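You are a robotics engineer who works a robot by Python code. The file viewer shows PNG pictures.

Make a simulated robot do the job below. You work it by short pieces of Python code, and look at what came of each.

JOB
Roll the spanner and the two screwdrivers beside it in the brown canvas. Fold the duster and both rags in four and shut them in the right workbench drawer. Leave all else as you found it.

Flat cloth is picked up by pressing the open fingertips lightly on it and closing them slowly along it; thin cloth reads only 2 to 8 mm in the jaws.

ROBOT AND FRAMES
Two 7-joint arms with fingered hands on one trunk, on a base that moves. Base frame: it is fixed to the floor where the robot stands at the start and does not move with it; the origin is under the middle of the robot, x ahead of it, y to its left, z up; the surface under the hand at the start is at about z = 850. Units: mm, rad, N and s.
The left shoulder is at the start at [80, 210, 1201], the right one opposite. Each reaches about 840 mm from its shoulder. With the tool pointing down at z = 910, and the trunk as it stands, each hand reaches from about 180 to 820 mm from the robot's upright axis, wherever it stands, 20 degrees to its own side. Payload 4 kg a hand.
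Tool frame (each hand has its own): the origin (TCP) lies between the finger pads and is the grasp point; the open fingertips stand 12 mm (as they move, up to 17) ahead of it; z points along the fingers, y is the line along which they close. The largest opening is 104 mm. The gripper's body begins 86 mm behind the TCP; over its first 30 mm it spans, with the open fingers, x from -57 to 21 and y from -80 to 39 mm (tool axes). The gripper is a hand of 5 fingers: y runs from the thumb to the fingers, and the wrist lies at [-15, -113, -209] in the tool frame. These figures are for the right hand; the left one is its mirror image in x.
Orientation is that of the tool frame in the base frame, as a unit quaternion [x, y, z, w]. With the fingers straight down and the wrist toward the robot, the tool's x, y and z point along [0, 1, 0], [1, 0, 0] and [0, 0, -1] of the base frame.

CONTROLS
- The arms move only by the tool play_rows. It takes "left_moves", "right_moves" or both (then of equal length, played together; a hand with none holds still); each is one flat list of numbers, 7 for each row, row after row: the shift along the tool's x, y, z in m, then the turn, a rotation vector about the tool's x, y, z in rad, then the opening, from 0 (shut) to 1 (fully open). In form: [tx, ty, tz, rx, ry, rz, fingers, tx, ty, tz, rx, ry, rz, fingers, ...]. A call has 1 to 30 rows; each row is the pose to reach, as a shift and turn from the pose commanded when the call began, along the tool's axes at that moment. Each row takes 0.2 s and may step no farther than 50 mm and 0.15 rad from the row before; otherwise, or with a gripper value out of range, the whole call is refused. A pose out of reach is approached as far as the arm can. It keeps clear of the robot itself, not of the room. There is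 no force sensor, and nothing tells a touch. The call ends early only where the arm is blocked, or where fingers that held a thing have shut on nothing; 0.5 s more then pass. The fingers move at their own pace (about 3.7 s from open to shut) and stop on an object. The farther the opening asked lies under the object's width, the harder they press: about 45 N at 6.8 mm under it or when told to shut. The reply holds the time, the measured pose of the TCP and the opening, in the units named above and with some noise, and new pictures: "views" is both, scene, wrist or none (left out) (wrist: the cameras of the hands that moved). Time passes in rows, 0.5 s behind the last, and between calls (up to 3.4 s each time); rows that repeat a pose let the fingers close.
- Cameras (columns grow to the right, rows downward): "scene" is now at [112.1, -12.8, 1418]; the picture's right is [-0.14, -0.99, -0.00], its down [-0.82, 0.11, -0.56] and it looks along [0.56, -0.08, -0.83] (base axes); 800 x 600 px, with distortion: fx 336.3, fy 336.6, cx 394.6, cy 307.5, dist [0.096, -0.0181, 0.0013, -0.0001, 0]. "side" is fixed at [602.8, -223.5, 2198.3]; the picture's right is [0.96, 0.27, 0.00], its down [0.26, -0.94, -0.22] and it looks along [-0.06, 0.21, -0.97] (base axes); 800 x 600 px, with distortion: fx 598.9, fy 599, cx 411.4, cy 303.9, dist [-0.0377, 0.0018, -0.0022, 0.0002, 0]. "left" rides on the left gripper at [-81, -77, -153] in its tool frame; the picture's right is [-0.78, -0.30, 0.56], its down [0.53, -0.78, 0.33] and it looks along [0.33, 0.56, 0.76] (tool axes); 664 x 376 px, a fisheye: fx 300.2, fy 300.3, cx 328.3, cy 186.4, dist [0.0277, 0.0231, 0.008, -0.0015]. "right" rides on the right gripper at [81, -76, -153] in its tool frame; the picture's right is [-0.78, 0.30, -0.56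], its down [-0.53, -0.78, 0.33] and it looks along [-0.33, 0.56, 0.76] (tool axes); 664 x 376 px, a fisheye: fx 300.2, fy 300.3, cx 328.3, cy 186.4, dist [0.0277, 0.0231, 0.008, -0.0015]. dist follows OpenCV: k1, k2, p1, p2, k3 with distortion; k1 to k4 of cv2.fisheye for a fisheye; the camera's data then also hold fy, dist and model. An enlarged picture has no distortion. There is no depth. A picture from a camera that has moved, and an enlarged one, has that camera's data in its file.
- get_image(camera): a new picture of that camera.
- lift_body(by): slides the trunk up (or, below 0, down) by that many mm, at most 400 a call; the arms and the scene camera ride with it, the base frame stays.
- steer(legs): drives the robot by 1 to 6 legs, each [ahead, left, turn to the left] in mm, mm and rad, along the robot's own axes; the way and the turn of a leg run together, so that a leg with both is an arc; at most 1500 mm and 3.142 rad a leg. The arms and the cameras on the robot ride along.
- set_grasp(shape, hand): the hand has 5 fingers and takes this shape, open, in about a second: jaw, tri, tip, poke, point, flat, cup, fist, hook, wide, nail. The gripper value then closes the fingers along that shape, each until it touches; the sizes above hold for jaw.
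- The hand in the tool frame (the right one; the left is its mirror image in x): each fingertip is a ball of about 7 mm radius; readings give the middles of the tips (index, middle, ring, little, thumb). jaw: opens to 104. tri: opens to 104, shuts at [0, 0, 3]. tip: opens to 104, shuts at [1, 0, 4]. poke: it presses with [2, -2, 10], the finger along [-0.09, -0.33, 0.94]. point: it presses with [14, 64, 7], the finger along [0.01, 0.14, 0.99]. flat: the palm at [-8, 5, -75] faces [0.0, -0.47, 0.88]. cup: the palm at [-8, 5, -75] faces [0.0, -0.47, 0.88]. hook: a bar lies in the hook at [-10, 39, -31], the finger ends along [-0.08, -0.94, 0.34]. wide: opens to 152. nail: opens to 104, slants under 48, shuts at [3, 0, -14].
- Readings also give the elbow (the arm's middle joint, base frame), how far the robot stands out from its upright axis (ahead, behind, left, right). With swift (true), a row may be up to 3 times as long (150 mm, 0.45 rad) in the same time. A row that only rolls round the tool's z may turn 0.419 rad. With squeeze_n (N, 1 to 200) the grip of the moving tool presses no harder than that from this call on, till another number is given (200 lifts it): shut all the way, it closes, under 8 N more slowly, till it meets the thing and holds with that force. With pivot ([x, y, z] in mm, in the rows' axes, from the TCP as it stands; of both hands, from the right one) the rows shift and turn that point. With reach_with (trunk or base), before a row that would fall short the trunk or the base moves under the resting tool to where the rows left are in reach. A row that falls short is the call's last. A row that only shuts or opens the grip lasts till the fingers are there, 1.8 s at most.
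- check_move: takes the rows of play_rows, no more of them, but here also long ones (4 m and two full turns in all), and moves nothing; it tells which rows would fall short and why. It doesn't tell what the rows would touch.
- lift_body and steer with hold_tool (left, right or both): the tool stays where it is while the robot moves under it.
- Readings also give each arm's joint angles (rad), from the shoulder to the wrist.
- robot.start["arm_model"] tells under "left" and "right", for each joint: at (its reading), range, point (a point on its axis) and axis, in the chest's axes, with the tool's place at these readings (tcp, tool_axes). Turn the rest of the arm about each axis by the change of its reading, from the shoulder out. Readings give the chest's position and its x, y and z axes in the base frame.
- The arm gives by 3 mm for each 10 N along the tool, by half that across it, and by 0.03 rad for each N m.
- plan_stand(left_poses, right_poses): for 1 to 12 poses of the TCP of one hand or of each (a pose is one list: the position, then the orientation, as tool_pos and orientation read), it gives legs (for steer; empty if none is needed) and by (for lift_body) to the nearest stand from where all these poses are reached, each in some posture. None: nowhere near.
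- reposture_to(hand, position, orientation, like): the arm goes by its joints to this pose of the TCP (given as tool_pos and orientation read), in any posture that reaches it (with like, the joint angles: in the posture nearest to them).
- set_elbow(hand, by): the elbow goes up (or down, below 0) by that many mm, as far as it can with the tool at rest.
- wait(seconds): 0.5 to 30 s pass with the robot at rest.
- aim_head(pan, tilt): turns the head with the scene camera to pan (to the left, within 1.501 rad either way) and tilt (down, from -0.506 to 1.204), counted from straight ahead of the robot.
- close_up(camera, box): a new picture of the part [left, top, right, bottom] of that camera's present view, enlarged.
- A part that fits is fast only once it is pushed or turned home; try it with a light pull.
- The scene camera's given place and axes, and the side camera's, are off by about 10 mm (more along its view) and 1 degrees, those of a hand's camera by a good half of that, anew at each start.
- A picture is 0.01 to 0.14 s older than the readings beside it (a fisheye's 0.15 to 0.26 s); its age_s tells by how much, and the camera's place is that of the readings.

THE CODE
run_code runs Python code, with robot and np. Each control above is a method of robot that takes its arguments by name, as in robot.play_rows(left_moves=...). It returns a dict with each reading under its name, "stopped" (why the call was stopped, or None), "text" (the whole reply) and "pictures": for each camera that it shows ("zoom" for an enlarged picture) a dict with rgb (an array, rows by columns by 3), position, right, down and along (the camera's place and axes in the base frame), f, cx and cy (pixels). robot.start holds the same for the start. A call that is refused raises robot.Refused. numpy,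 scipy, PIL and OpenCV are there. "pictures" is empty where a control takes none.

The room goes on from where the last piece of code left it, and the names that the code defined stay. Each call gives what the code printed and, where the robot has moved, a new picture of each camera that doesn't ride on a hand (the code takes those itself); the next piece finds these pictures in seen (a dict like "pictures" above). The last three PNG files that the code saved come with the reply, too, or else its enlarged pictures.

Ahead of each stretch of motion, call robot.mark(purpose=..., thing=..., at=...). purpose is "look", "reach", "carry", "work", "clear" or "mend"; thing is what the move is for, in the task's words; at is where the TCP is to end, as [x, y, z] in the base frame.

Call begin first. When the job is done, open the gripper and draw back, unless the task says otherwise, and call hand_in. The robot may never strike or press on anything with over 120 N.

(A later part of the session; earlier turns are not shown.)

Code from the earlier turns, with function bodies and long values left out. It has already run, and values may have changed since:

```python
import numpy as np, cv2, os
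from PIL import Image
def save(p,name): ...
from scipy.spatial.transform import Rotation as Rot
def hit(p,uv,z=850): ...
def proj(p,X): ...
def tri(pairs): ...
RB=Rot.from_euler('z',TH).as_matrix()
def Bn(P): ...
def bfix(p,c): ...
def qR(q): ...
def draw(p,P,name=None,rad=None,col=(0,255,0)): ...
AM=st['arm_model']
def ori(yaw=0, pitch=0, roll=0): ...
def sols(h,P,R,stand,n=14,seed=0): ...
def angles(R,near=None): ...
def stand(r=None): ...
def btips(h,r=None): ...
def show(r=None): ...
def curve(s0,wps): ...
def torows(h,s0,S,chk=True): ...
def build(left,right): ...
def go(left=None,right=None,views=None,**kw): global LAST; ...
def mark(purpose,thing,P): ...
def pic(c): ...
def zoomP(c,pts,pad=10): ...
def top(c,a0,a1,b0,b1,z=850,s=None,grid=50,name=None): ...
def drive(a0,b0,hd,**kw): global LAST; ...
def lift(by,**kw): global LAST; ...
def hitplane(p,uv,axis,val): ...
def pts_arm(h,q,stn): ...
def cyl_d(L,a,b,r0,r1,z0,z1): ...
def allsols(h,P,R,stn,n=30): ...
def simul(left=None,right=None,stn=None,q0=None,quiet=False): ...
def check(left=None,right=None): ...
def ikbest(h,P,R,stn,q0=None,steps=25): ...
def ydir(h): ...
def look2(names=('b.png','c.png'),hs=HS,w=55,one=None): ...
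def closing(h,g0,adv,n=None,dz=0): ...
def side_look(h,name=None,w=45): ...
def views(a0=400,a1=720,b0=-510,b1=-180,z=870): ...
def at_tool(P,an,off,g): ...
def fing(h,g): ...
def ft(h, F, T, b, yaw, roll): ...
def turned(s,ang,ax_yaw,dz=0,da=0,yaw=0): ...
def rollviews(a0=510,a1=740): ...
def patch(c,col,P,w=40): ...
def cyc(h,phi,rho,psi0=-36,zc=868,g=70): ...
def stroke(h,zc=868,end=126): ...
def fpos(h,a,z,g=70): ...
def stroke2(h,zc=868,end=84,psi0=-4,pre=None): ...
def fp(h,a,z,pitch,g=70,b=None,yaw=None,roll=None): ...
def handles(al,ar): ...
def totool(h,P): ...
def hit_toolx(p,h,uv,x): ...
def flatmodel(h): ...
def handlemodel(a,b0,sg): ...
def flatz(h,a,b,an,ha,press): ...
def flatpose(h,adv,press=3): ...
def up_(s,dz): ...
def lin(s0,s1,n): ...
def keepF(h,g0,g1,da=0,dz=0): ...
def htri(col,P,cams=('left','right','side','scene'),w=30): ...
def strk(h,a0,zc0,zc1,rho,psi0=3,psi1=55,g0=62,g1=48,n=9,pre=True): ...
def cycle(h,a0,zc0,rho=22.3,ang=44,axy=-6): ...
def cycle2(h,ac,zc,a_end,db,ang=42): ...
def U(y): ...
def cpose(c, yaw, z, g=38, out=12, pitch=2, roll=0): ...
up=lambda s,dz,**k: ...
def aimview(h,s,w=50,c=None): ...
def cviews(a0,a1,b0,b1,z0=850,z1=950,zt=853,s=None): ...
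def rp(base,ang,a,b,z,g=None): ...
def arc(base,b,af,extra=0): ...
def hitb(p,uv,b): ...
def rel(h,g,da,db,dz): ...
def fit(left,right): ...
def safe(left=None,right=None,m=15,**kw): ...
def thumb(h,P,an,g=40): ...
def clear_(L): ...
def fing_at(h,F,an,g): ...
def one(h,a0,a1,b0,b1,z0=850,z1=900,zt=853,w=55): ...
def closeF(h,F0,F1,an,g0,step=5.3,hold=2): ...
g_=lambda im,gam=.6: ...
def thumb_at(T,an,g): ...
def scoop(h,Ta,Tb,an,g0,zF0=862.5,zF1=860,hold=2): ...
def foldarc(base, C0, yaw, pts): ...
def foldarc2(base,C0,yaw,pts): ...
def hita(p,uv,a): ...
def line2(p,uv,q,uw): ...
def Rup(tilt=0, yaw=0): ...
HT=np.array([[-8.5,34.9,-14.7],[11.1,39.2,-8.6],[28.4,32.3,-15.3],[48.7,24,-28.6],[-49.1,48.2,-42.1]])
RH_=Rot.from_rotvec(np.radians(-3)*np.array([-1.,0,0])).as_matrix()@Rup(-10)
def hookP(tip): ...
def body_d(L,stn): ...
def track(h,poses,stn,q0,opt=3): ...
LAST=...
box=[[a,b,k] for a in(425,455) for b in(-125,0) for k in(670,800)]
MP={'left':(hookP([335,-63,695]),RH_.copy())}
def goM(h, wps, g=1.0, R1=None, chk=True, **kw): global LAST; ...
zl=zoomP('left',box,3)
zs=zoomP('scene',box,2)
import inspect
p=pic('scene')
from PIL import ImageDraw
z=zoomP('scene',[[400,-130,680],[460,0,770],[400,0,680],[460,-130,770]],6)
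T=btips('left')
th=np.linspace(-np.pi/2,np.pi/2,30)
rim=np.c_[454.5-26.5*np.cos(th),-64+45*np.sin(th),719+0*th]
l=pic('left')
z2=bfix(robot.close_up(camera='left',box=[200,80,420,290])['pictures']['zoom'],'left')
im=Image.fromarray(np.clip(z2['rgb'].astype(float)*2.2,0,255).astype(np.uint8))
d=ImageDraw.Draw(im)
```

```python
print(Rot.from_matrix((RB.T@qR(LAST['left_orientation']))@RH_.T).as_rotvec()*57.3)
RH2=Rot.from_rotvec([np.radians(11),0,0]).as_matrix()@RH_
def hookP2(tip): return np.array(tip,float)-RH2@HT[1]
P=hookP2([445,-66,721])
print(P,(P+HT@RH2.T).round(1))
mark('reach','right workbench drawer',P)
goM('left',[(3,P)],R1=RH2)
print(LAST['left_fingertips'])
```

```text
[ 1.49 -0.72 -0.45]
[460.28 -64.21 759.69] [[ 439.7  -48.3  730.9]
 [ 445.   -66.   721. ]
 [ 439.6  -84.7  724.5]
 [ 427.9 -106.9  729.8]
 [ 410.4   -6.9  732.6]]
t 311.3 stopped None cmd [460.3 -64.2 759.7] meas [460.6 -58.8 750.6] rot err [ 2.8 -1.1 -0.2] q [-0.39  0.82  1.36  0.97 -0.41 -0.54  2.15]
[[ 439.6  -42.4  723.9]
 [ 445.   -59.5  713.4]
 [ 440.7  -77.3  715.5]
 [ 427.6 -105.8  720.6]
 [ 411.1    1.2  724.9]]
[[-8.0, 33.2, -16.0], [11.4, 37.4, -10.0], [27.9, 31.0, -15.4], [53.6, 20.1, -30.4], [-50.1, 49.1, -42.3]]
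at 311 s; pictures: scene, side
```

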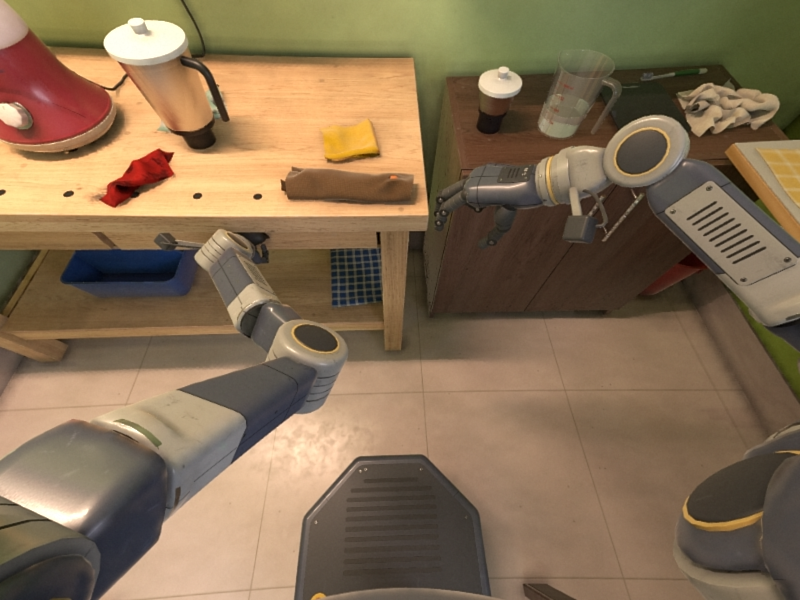

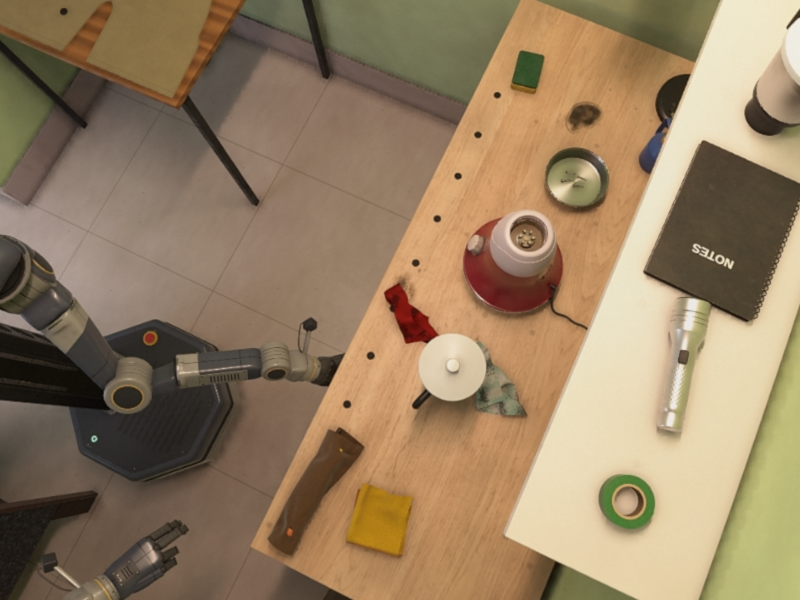

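```python
def hookviews(a=454.5):
    T=btips('left')
    z=zoomP('scene',[[a-55,-130,680],[a+5,0,770],[a-55,0,680],[a+5,-130,770]],6)
    z['rgb']=np.clip(z['rgb'].astype(float)*1.7,0,255).astype(np.uint8)
    draw(z,T,'z.png',rad=7)
    l=pic('left')
    z2=zoomP('left',[[a-45,-125,690],[a,5,765],[a-45,5,690],[a,-125,765]],6)
    z2['rgb']=np.clip(z2['rgb'].astype(float)*2.2,0,255).astype(np.uint8)
    draw(z2,T,'l.png',rad=7)
    r=pic('right');print(proj(r,[[440,-64,720]]),r['position'])
    save(r,'r.png')
hookviews()
```

```text
[[290.41 101.72]] [ 141.79 -597.17 1070.64]
at 311 s; pictures: z.png, l.png, r.png
```

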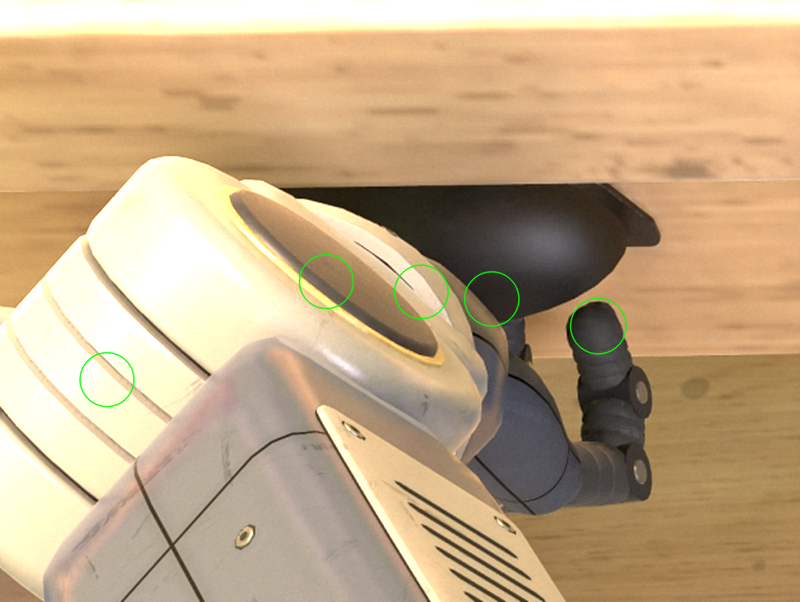

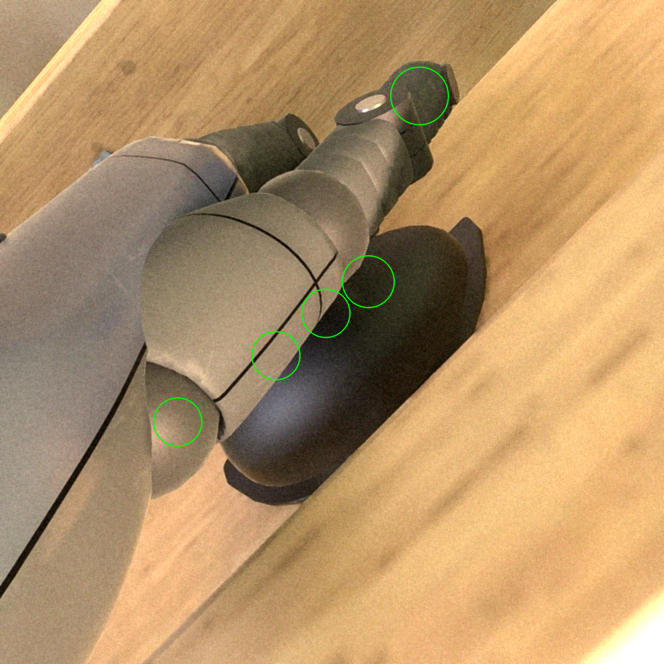

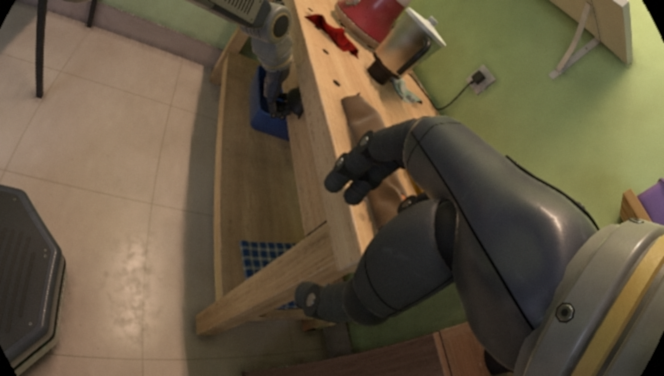

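```python
z=bfix(robot.close_up(camera='right',box=[245,45,325,125])['pictures']['zoom'],'right')
z['rgb']=np.clip((z['rgb'].astype(float)/255)**0.55*255*1.2,0,255).astype(np.uint8)
save(z,'r0.png');draw(z,btips('left'),'r.png',rad=7)
print(LAST['text'])
```

```text
t: 311.3
left_tool_pos: [446.0, -129.2, 750.6]
left_orientation: [-0.417, 0.632, -0.416, 0.503]
left_grip_width: 40.0
left_shape: hook
left_fingertips: [[-8.0, 33.2, -16.0], [11.4, 37.4, -10.0], [27.9, 31.0, -15.4], [53.6, 20.1, -30.4], [-50.1, 49.1, -42.3]]
left_joint angles: [-0.394, 0.819, 1.365, 0.967, -0.407, -0.543, 2.155]
left_elbow: [-16.0, -293.0, 956.0]
right_tool_pos: [175.8, -559.6, 949.2]
right_orientation: [0.285, 0.95, 0.125, 0.036]
right_grip_width: 61.0
right_shape: tri
right_fingertips: [[9.2, 38.6, 4.7], [-7.0, 37.7, 4.4], [-25.0, -7.2, -55.6], [-37.5, -8.4, -62.0], [0.3, -38.9, 3.6]]
right_joint angles: [1.016, 1.201, -1.372, 1.676, 1.731, -1.03, -0.658]
right_elbow: [-167.0, -842.0, 1052.0]
left joints allow a turn about the tool's z of: [0.524, -1.92]
trunk travel left (down, up): [-538.0, 302.0]
robot x, y, heading: [-302.3, -356.3, -0.163]
stands out: [700.0, 270.0, 420.0, 530.0]
chest position: [-292.9, -356.3, 1163.5]
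chest axes: [[0.9871, -0.1601, -0.0074], [0.1601, 0.9871, -0.0021], [0.0076, 0.0009, 1.0]]
head pan, tilt: [-0.002, 1.051]
at 311 s; pictures: r0.png, r.png
```

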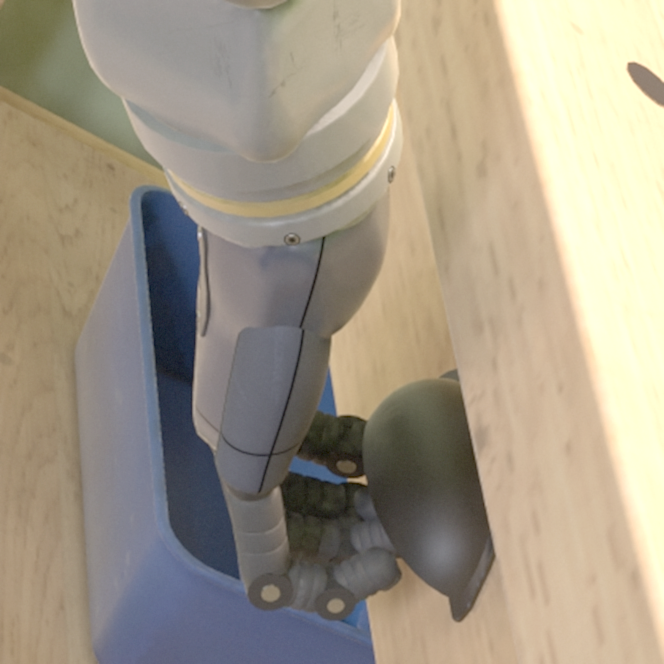

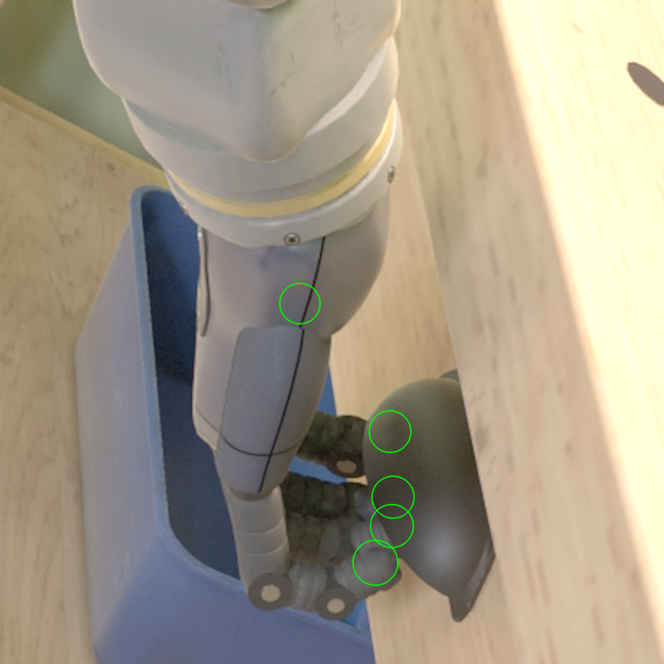

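```python
mark('work','right workbench drawer',hookP2([190,-60,715]))
goM('left',[(1,hookP2([444,-60.5,715])),(4,hookP2([410,-60.5,715]))])
print(LAST['left_fingertips'])
z=bfix(robot.close_up(camera='right',box=[235,45,325,135])['pictures']['zoom'],'right')
z['rgb']=np.clip((z['rgb'].astype(float)/255)**0.55*255*1.2,0,255).astype(np.uint8)
draw(z,btips('left'),'r.png',rad=7)
z=zoomP('scene',[[360,-400,650],[460,280,800],[360,280,650],[460,-400,800]],10);save(z,'z.png')
```

```text
t 312.8 stopped None cmd [425.3 -58.7 753.7] meas [435.5 -59.9 755.2] rot err [-0.2 -2.  -0.5] q [-0.46  0.76  1.39  1.1  -0.24 -0.64  2.09]
[[ 416.2  -43.1  721.3]
 [ 420.4  -62.5  717.9]
 [ 415.7  -81.2  718.6]
 [ 402.7 -102.5  730.1]
 [ 386.8   -1.1  725.6]]
[[-8.3, 39.3, -14.0], [11.4, 37.4, -10.0], [29.4, 32.9, -15.4], [47.3, 18.7, -30.5], [-50.1, 49.1, -42.3]]
at 313 s; pictures: scene, side, r.png, z.png
```

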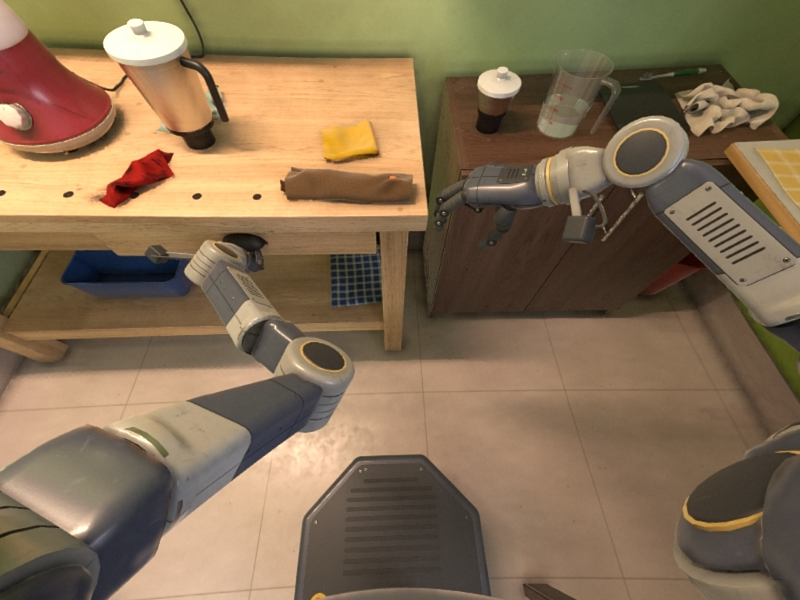

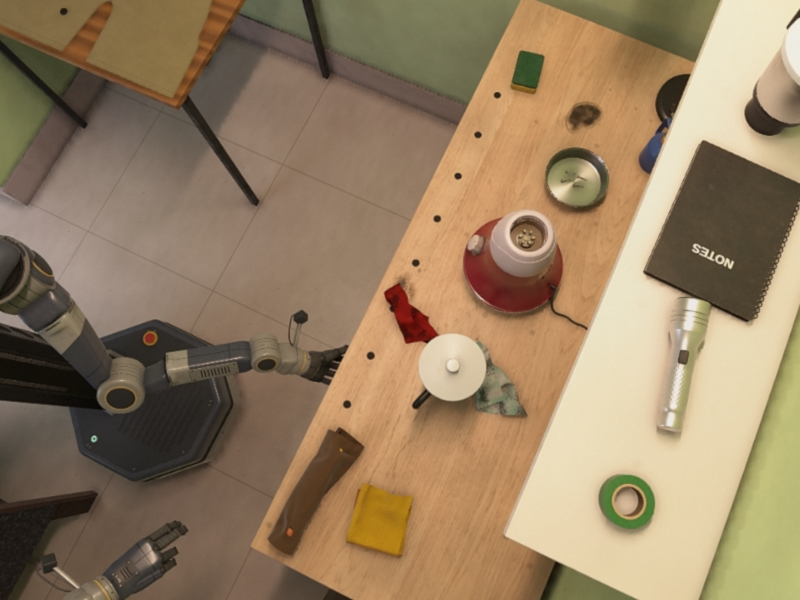

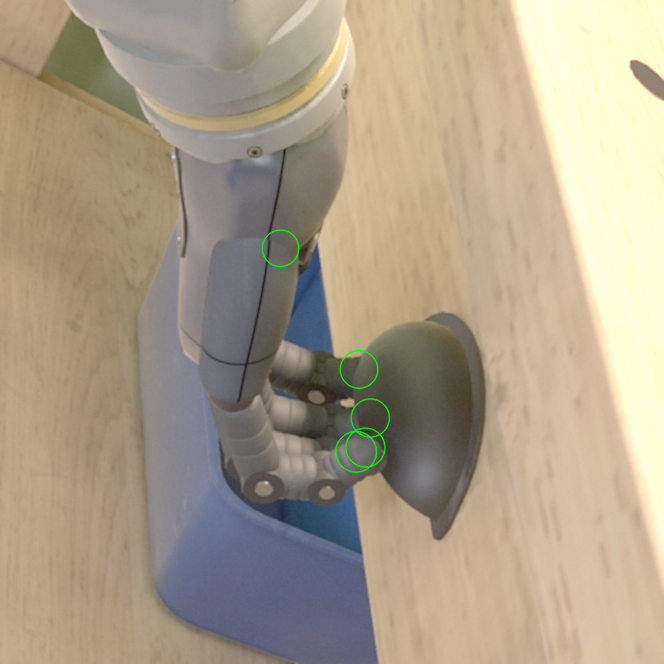

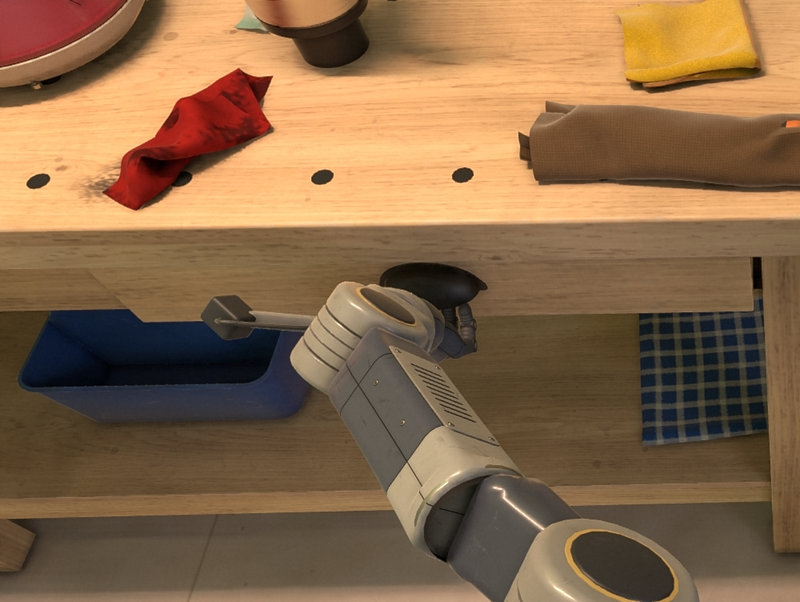

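```python
goM('left',[(2,hookP2([395,-61,719])),(7,hookP2([270,-61,720]))])
print(LAST['left_fingertips'])
z=zoomP('scene',[[230,-400,650],[460,280,800],[230,280,650],[460,-400,800]],10);save(z,'z.png')
```

```text
t 315.1 stopped None cmd [285.3 -59.2 758.7] meas [294.6 -60.2 754.5] rot err [-1.  -2.  -2.1] q [-1.1   0.4   1.83  1.62  0.13 -0.84  2.08]
[[ 275.3  -43.1  723.9]
 [ 279.5  -62.8  717.2]
 [ 275.1  -80.8  720.1]
 [ 259.4 -101.7  727.4]
 [ 247.6   -0.4  724.1]]
[[-9.2, 35.9, -15.0], [11.4, 37.4, -10.0], [28.3, 31.1, -14.8], [47.5, 21.4, -31.4], [-50.1, 49.1, -42.3]]
at 315 s; pictures: scene, side, z.png
```

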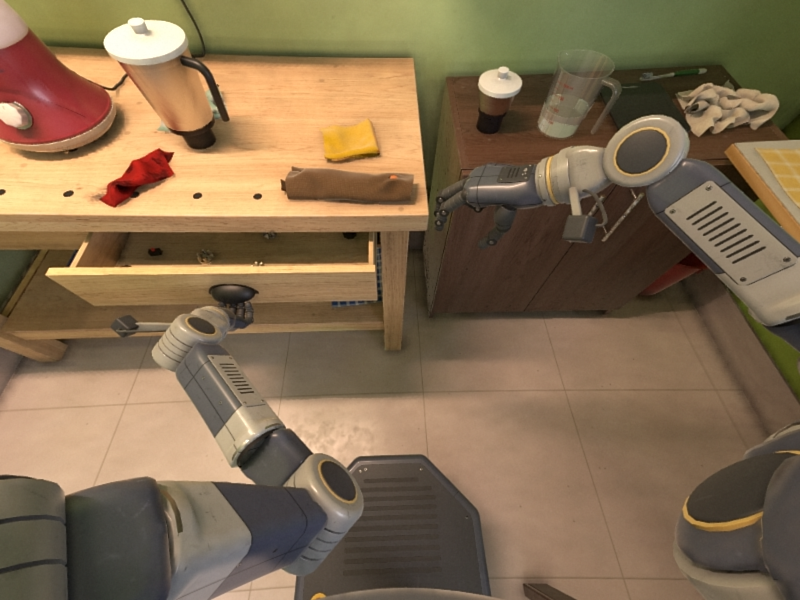

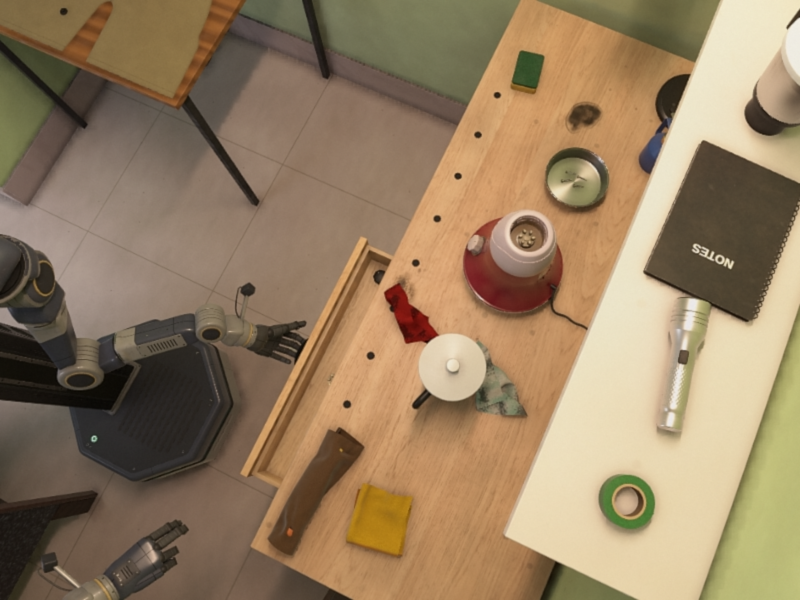

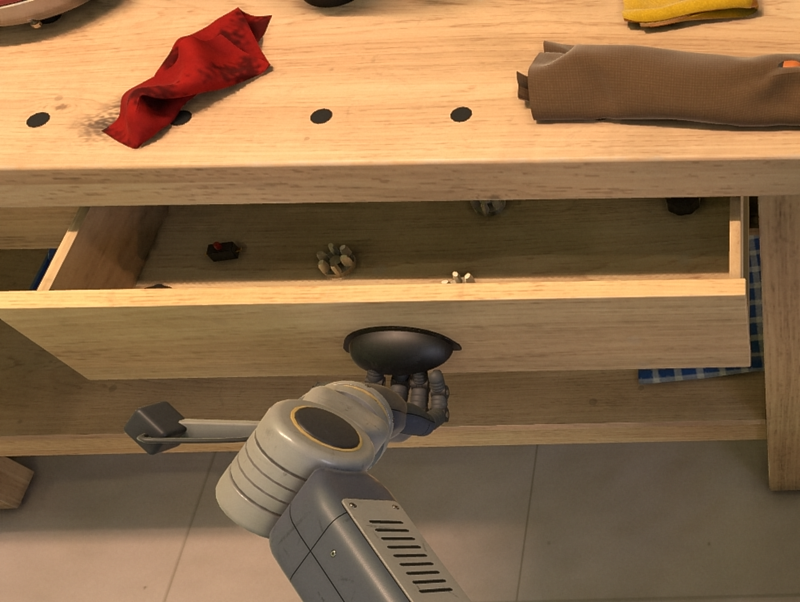

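```python
goM('left',[(8,hookP2([175,-61,719]))])
print(LAST['left_fingertips'])
z=zoomP('scene',[[150,-400,650],[460,280,800],[150,280,650],[460,-400,800]],10);save(z,'z.png')
top('side',150,450,-420,290,z=700,name='t.png')
```

```text
t 317.2 stopped None cmd [190.3 -59.2 757.7] meas [199.7 -60.2 754.1] rot err [-0.5 -2.2 -2.3] q [-1.51  0.52  2.45  1.85  0.37 -0.91  1.76]
[[ 182.   -43.5  725.2]
 [ 184.7  -62.5  716.7]
 [ 179.   -80.8  719.8]
 [ 165.6 -100.9  726. ]
 [ 153.     0.   724. ]]
[[-8.9, 34.0, -13.7], [11.4, 37.4, -10.0], [28.7, 30.8, -16.0], [47.2, 21.8, -30.2], [-50.1, 49.1, -42.3]]
at 317 s; pictures: scene, side, z.png, t.png
```

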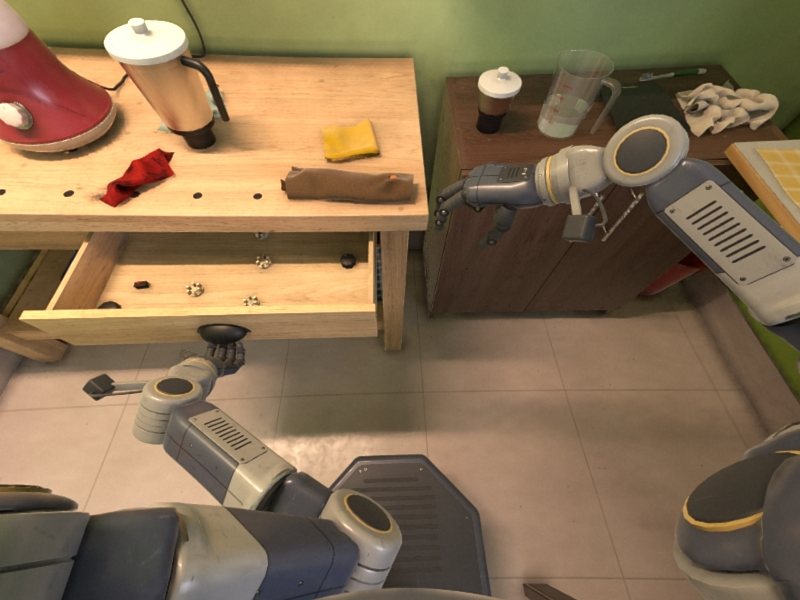

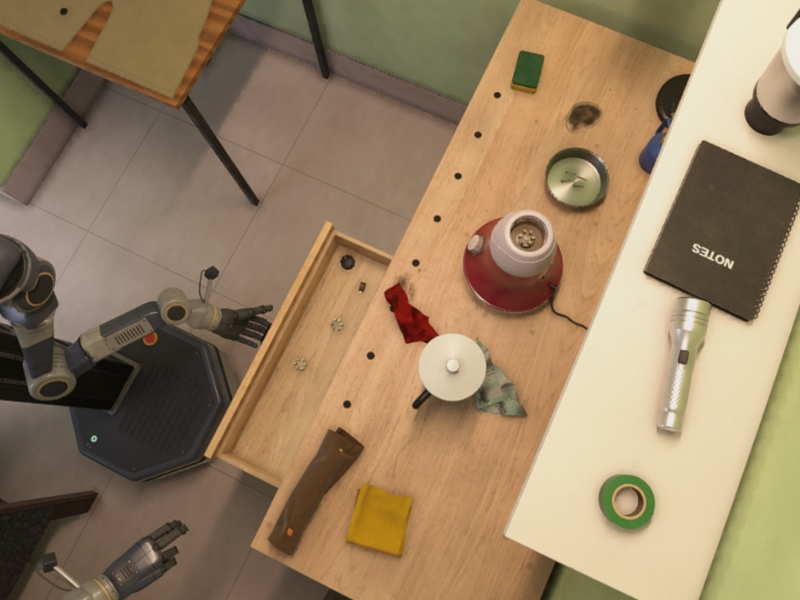

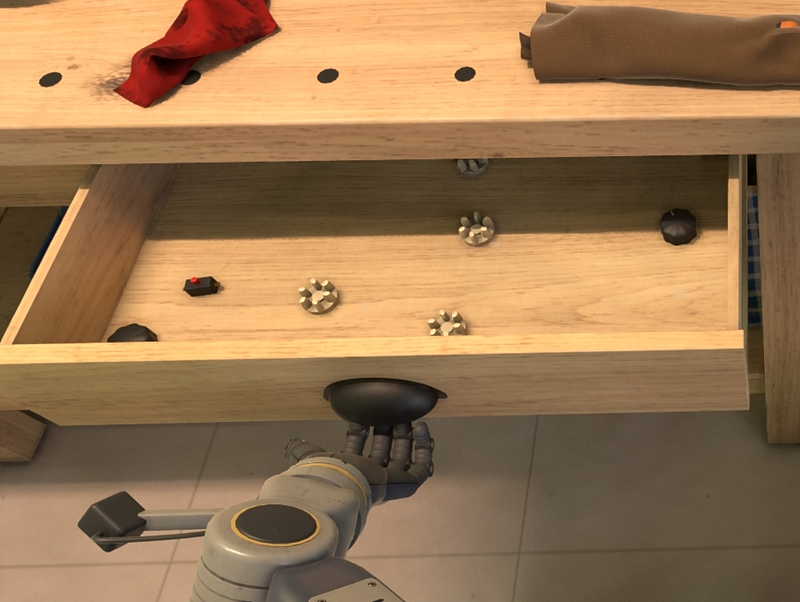

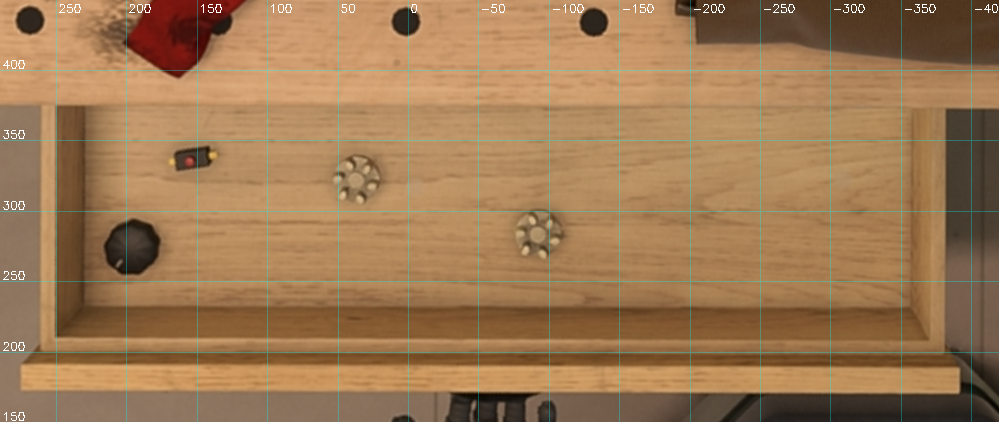

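```python
zs=zoomP('scene',[[190,-400,680],[460,-50,790],[190,-50,680],[460,-400,790]],6);save(zs,'z.png')
zd=zoomP('side',[[190,-400,680],[420,-50,790],[190,-50,680],[420,-400,790]],6);save(zd,'d.png')
print(stand())
```

```text
(np.float64(-236.1667753265108), np.float64(-397.2522425762721), np.float64(-0.4524659655693677), np.float64(1162.7))
at 317 s; pictures: z.png, d.png
```

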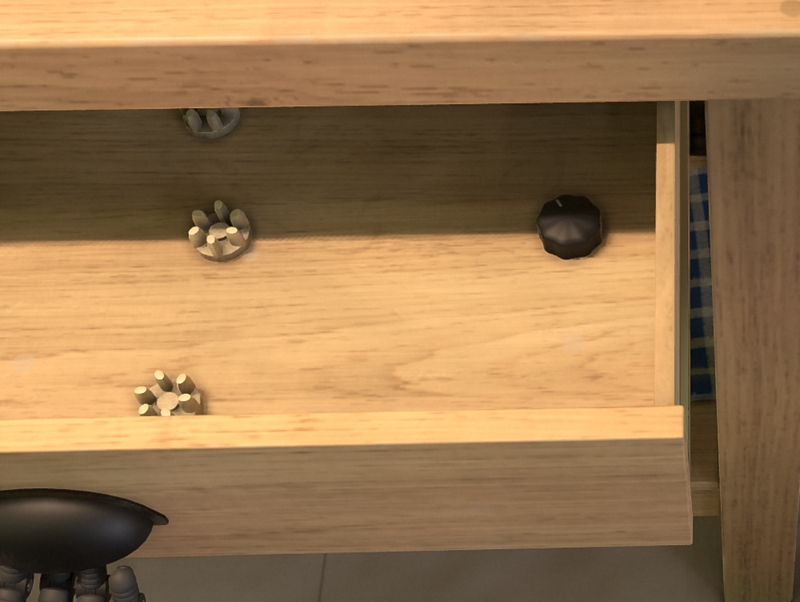

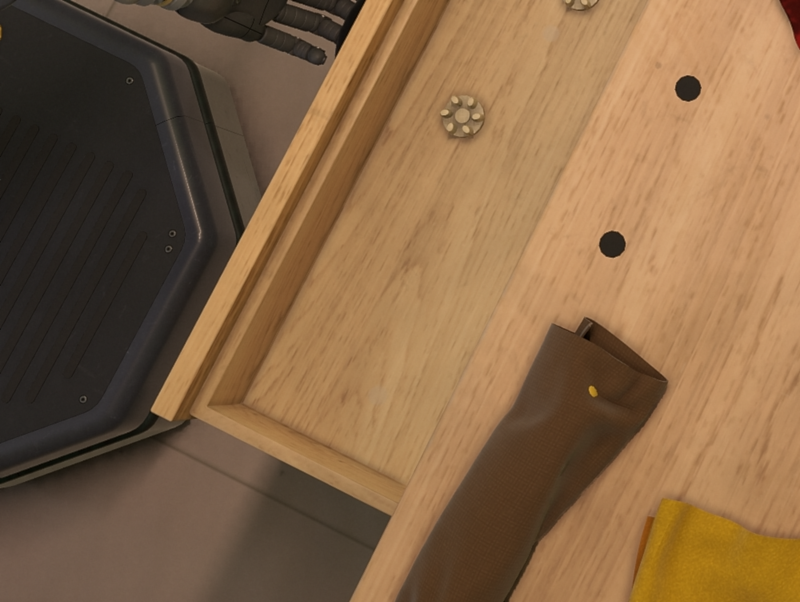

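```python
print('coupler top',tri([(zs,(167,401)),(zd,(462,116))]))
print('front top outer right',tri([(zs,(683,437)),(zd,(152,411))]))
print('front top inner right',tri([(zs,(682,406)),(zd,(171,421))]))
for z in (690,695,700):
    print(z,'floor corner',hit(zd,(243,402),z),'knob',hit(zs,(570,228),z+10),'coupler2',hit(zs,(221,238),z+5),'coupler3',hit(zs,(211,118),z+5))
for z in (770,780):
    print(z,'box inner top corner',hit(zd,(208,403),z),'outer',hit(zd,(190,411),z),'side wall top',hit(zs,(656,400),z),hit(zs,(675,400),z))
```

```text
coupler top (array([283. , -92. , 697.2]), [0.2, 0.2])
front top outer right (array([ 200.7, -375.3,  791. ]), [0.4, 0.4])
front top inner right (array([ 216.7, -375.2,  792.2]), [0.1, 0.1])
690 floor corner [[ 229.7 -357.3  690. ]] knob [[ 392.4 -306.9  700. ]] coupler2 [[ 394.2 -103.1  695. ]] coupler3 [[486.4 -82.9 695. ]]
695 floor corner [[ 231.  -356.5  695. ]] knob [[ 388.6 -307.6  705. ]] coupler2 [[ 390.4 -105.3  700. ]] coupler3 [[481.9 -85.2 700. ]]
700 floor corner [[ 232.3 -355.8  700. ]] knob [[ 384.8 -308.3  710. ]] coupler2 [[ 386.6 -107.5  705. ]] coupler3 [[477.4 -87.6 705. ]]
770 box inner top corner [[ 228.3 -356.6  770. ]] outer [[ 219.1 -367.   770. ]] side wall top [[ 233.4 -361.8  770. ]] [[ 233.1 -371.1  770. ]]
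780 box inner top corner [[ 231.1 -355.   780. ]] outer [[ 222.  -365.3  780. ]] side wall top [[ 227.5 -362.4  780. ]] [[ 227.2 -371.5  780. ]]
at 317 s; pictures: none, as the robot has not moved
```

```python
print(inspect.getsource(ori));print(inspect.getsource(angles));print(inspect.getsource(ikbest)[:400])
_clear0=globals().get('_clear0',clear_)
def boxd(L,a0,a1,b0,b1,z0,z1):
    d=np.stack([np.maximum(np.maximum(a0-L[:,0],L[:,0]-a1),0),np.maximum(np.maximum(b0-L[:,1],L[:,1]-b1),0),np.maximum(np.maximum(z0-L[:,2],L[:,2]-z1),0)],1)
    return (np.linalg.norm(d,axis=1)-L[:,3]).min()
def clear_(L):
    o=_clear0(L)
    o['dfront']=boxd(L,198,229,-378,249,675,792);o['dside']=min(boxd(L,217,700,-368,-356,680,773),boxd(L,217,700,229,240,680,773))
    return o
S1=(100,-345,0,1163)
for nm,h,P,an in [('scoop','right',[635,-480,845],(72,33,0)),('press','right',[630,-330,862],(72,5,0)),('drawer','right',[300,-250,705],(90,20,0)),('drawer2','right',[300,-340,705],(90,20,0)),('drawer3','right',[300,-280,705],(72,33,0)),('red','left',[490,130,862],(-60,3,0)),('park','left',[400,100,1000],(-40,0,0))]:
    for st in (S1,(0,-345,0,1163),(0,-345,0,1050),(100,-345,0,1050)):
        r=sols(h,P,ori(*an),st,n=8)
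        print(nm,st,[(x[0],x[1].tolist(),x[2].tolist()) for x in r[:1]])
```

```text
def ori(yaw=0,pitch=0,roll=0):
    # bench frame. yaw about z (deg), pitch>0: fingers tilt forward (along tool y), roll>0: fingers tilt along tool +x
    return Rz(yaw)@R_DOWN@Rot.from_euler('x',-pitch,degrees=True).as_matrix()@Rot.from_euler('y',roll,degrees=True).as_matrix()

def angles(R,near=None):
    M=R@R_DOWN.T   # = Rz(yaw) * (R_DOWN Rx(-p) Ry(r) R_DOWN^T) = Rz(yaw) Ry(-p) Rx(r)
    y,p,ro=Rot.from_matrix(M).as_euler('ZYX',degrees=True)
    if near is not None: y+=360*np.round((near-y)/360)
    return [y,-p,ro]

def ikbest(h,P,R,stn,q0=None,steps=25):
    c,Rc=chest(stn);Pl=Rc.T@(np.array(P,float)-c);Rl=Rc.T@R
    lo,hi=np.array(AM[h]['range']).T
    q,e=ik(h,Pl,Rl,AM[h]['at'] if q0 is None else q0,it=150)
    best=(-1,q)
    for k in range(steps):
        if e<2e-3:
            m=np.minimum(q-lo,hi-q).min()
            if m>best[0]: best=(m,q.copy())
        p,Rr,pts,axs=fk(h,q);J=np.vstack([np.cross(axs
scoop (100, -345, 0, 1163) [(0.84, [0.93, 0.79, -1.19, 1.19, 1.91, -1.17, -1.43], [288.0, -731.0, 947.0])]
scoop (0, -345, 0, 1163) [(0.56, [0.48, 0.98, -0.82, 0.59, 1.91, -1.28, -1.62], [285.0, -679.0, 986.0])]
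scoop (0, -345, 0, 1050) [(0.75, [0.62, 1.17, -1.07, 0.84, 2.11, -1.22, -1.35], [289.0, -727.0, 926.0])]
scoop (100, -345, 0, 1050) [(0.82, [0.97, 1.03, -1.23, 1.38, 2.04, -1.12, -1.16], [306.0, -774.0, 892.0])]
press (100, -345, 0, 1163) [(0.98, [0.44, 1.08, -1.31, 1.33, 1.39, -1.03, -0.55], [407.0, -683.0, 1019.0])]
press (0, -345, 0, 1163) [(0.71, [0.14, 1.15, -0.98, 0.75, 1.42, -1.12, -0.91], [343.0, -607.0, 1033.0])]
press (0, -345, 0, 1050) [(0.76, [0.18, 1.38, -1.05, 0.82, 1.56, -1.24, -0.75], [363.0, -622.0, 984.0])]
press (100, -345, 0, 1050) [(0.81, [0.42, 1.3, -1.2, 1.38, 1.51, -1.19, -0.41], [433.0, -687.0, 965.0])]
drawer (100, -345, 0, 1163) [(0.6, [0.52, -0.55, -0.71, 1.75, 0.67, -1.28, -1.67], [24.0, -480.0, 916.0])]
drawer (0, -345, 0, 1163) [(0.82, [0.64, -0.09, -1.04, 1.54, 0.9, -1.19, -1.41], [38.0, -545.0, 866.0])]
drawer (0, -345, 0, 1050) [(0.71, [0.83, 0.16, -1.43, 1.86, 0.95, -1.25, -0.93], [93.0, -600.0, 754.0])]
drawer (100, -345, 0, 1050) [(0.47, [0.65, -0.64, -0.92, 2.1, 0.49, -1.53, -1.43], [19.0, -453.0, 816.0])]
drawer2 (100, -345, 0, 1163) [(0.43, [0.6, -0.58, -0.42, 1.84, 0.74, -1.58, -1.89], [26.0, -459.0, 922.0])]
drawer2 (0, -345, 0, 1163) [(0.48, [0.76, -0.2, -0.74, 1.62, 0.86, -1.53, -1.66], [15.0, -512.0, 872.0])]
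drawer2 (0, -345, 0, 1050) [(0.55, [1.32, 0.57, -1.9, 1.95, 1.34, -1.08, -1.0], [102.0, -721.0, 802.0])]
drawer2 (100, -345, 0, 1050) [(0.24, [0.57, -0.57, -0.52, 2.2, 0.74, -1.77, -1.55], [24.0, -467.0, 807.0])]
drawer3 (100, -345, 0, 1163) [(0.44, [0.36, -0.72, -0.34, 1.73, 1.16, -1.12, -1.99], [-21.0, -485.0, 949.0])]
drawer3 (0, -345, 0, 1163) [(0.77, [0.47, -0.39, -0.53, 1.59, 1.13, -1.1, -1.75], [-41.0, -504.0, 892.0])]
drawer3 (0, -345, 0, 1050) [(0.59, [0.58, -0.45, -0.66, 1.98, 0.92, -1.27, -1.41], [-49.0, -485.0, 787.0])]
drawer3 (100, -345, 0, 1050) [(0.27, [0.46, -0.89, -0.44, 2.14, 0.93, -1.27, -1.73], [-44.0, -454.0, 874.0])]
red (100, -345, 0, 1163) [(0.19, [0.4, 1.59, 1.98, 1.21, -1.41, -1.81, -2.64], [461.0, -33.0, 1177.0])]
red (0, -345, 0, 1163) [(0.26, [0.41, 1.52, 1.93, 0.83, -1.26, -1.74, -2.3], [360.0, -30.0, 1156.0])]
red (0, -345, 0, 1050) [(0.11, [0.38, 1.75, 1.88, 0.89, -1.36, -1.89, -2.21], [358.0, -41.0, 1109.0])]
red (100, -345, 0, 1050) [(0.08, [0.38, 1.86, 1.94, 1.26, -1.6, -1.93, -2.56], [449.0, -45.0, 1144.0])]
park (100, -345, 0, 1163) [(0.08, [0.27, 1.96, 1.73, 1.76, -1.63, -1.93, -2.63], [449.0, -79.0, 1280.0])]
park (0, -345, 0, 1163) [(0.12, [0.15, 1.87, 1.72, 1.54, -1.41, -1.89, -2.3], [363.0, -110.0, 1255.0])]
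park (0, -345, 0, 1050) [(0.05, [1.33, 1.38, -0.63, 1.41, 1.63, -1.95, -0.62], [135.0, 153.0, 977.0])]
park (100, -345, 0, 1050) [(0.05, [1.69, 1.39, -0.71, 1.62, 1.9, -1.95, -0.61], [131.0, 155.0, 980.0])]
at 317 s; pictures: none, as the robot has not moved
```

```python
st=stand();P0,R0=MP['left'];q0=np.array(LAST['left_joint angles'])
Pend=np.array([70,40,1010.]);Rend=ori(30,5,0)
rv=Rot.from_matrix(R0.T@Rend).as_rotvec();ang=np.linalg.norm(rv);print(rv,ang)
for sgn in (1,-1):
    r=rv if sgn>0 else -rv/ang*(2*np.pi-ang)
    A=np.array([[140,-59,727.],[110,-20,850],Pend]);poses=[]
    S=curve(np.r_[A[0],0,0,0,0],[(10,list(A[1])+[0]*4),(14,list(A[2])+[0]*4)])[:,:3]
    for i,P in enumerate(S): poses.append((P,R0@Rot.from_rotvec(r*(i+1)/len(S)).as_matrix()))
    mm,bd,Q=track('left',[(P0+[0,0,-28],R0),(A[0],R0)]+poses,st,q0)
    print(sgn,mm,bd,len(Q),np.round(Q[-1],2))
print(sols('left',Pend,Rend,st,n=20)[:6])
```

```text
[-0.23  1.64  2.  ] 2.5970343059177434
1 -1 0 1 [-1.38  0.61  2.45  1.8   0.34 -0.86  1.64]
-1 -1 0 1 [-1.38  0.61  2.45  1.8   0.34 -0.86  1.64]
[(0.26, array([-0.13,  1.65,  1.36,  2.3 , -1.03, -1.71, -1.57]), array([ 137., -245., 1182.]), array([ -51.,  -13., 1209.])), (0.26, array([-0.14,  1.73,  1.4 ,  2.3 , -1.08, -1.63, -1.61]), array([ 133., -250., 1209.]), array([ -51.,  -13., 1209.])), (0.26, array([-0.14,  1.73,  1.4 ,  2.3 , -1.08, -1.63, -1.61]), array([ 133., -250., 1209.]), array([ -51.,  -13., 1209.])), (0.26, array([-0.15,  1.8 ,  1.42,  2.3 , -1.1 , -1.57, -1.64]), array([ 129., -252., 1228.]), array([ -51.,  -13., 1209.])), (0.24, array([-0.11,  1.58,  1.33,  2.3 , -0.99, -1.77, -1.53]), array([ 139., -240., 1160.]), array([ -51.,  -13., 1209.])), (0.19, array([-0.1 ,  1.53,  1.3 ,  2.3 , -0.96, -1.81, -1.5 ]), array([ 139., -236.,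 1144.]), array([ -51.,  -13., 1209.]))]
at 317 s; pictures: none, as the robot has not moved
```

```python
print(np.round(AM['left']['at'],2))
def pathM(P0,R0,wps):
    # wps: [(n,P,R)] ; position by smooth curve, rotation piecewise slerp (rotvec given or shortest)
    S=curve(np.r_[P0,0,0,0,0],[(w[0],list(w[1])+[0]*4) for w in wps])[:,:3];Rs=[];Rp=R0
    for n_,P,R in wps:
        rv=Rot.from_matrix(Rp.T@R).as_rotvec()
        Rs+=[Rp@Rot.from_rotvec(rv*(i+1)/n_).as_matrix() for i in range(n_)];Rp=R
    return list(zip(S,Rs))
def rowsM(P0,R0,poses,g):
    rows=[]
    for P,R in poses: rows+=list(R0.T@(P-P0)/1000)+list(Rot.from_matrix(R0.T@R).as_rotvec())+[g]
    return [float(v) for v in rows]
for Pe,an in (([90,40,980],(10,40,0)),([90,40,980],(30,40,0)),([120,20,960],(20,45,0)),([120,20,960],(0,45,0))):
    Re=ori(*an);rv=Rot.from_matrix(R0.T@Re).as_rotvec();ang=np.linalg.norm(rv)
    print(Pe,an,rv.round(2),[(x[0],x[1].tolist(),x[2].tolist()) for x in sols('left',Pe,Re,st,n=12)[:1]])
    for sgn in (1,-1):
        r=rv if sgn>0 else -rv/ang*(2*np.pi-ang)
        Rm=R0@Rot.from_rotvec(r*.45).as_matrix()
        poses=pathM(P0,R0,[(2,P0+[6,0,-28],R0),(3,[165,-20,727],R0),(10,[120,30,830],Rm),(13,Pe,Re)])
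        mm,bd,Q=track('left',poses,st,q0)
        print('  ',sgn,round(mm,2),round(bd),len(Q),np.round(Q[-1],2))
```

```text
[-1.35  0.77  0.97  2.08 -0.8  -1.7  -0.15]
[90, 40, 980] (10, 40, 0) [-0.04  1.    2.66] [(0.32, [-0.7, -0.03, 2.15, 2.24, 1.21, -1.47, -0.83], [-165.0, -201.0, 862.0])]
   1 0.12 54 28 [-0.41 -0.06  1.83  2.24  1.23 -1.44 -0.82]
   -1 -1 0 15 [-0.34  0.57  2.01  1.96  0.48 -1.96  2.87]
[90, 40, 980] (30, 40, 0) [-0.45  0.98  2.45] [(0.12, [-0.38, 0.88, 2.08, 2.45, 0.59, -1.66, -1.33], [56.0, -293.0, 979.0])]
   1 0.12 54 28 [-0.64  0.59  2.15  2.45  0.71 -1.46 -1.07]
   -1 -1 0 17 [-0.31  0.79  2.29  2.02  0.61 -1.96  2.94]
[120, 20, 960] (20, 45, 0) [-0.27  0.88  2.61] [(0.25, [-0.65, 0.65, 2.23, 2.32, 0.89, -1.53, -1.29], [-14.0, -316.0, 932.0])]
   1 0.12 54 28 [-0.64  0.65  2.23  2.32  0.89 -1.54 -1.3 ]
   -1 -1 0 15 [-0.43  0.53  2.15  1.92  0.68 -1.91  2.85]
[120, 20, 960] (0, 45, 0) [0.17 0.88 2.79] [(0.25, [-0.17, 0.31, 1.71, 2.1, 1.16, -1.75, -1.13], [-66.0, -222.0, 878.0])]
   1 0.09 54 28 [-0.51  0.05  1.9   2.1   1.31 -1.5  -1.04]
   -1 -1 0 14 [-0.32  0.4   1.83  1.9   0.55 -1.95  2.85]
at 317 s; pictures: none, as the robot has not moved
```

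```python
top('side',400,620,10,210,z=856,grid=20,name='a.png')
z=zoomP('scene',[[a,b,k] for a in(410,600) for b in(30,190) for k in(850,890)],2);save(z,'b.png')
top('side',630,850,-60,150,z=856,grid=20,name='c.png')
```

```text
at 317 s; pictures: a.png, b.png, c.png
```

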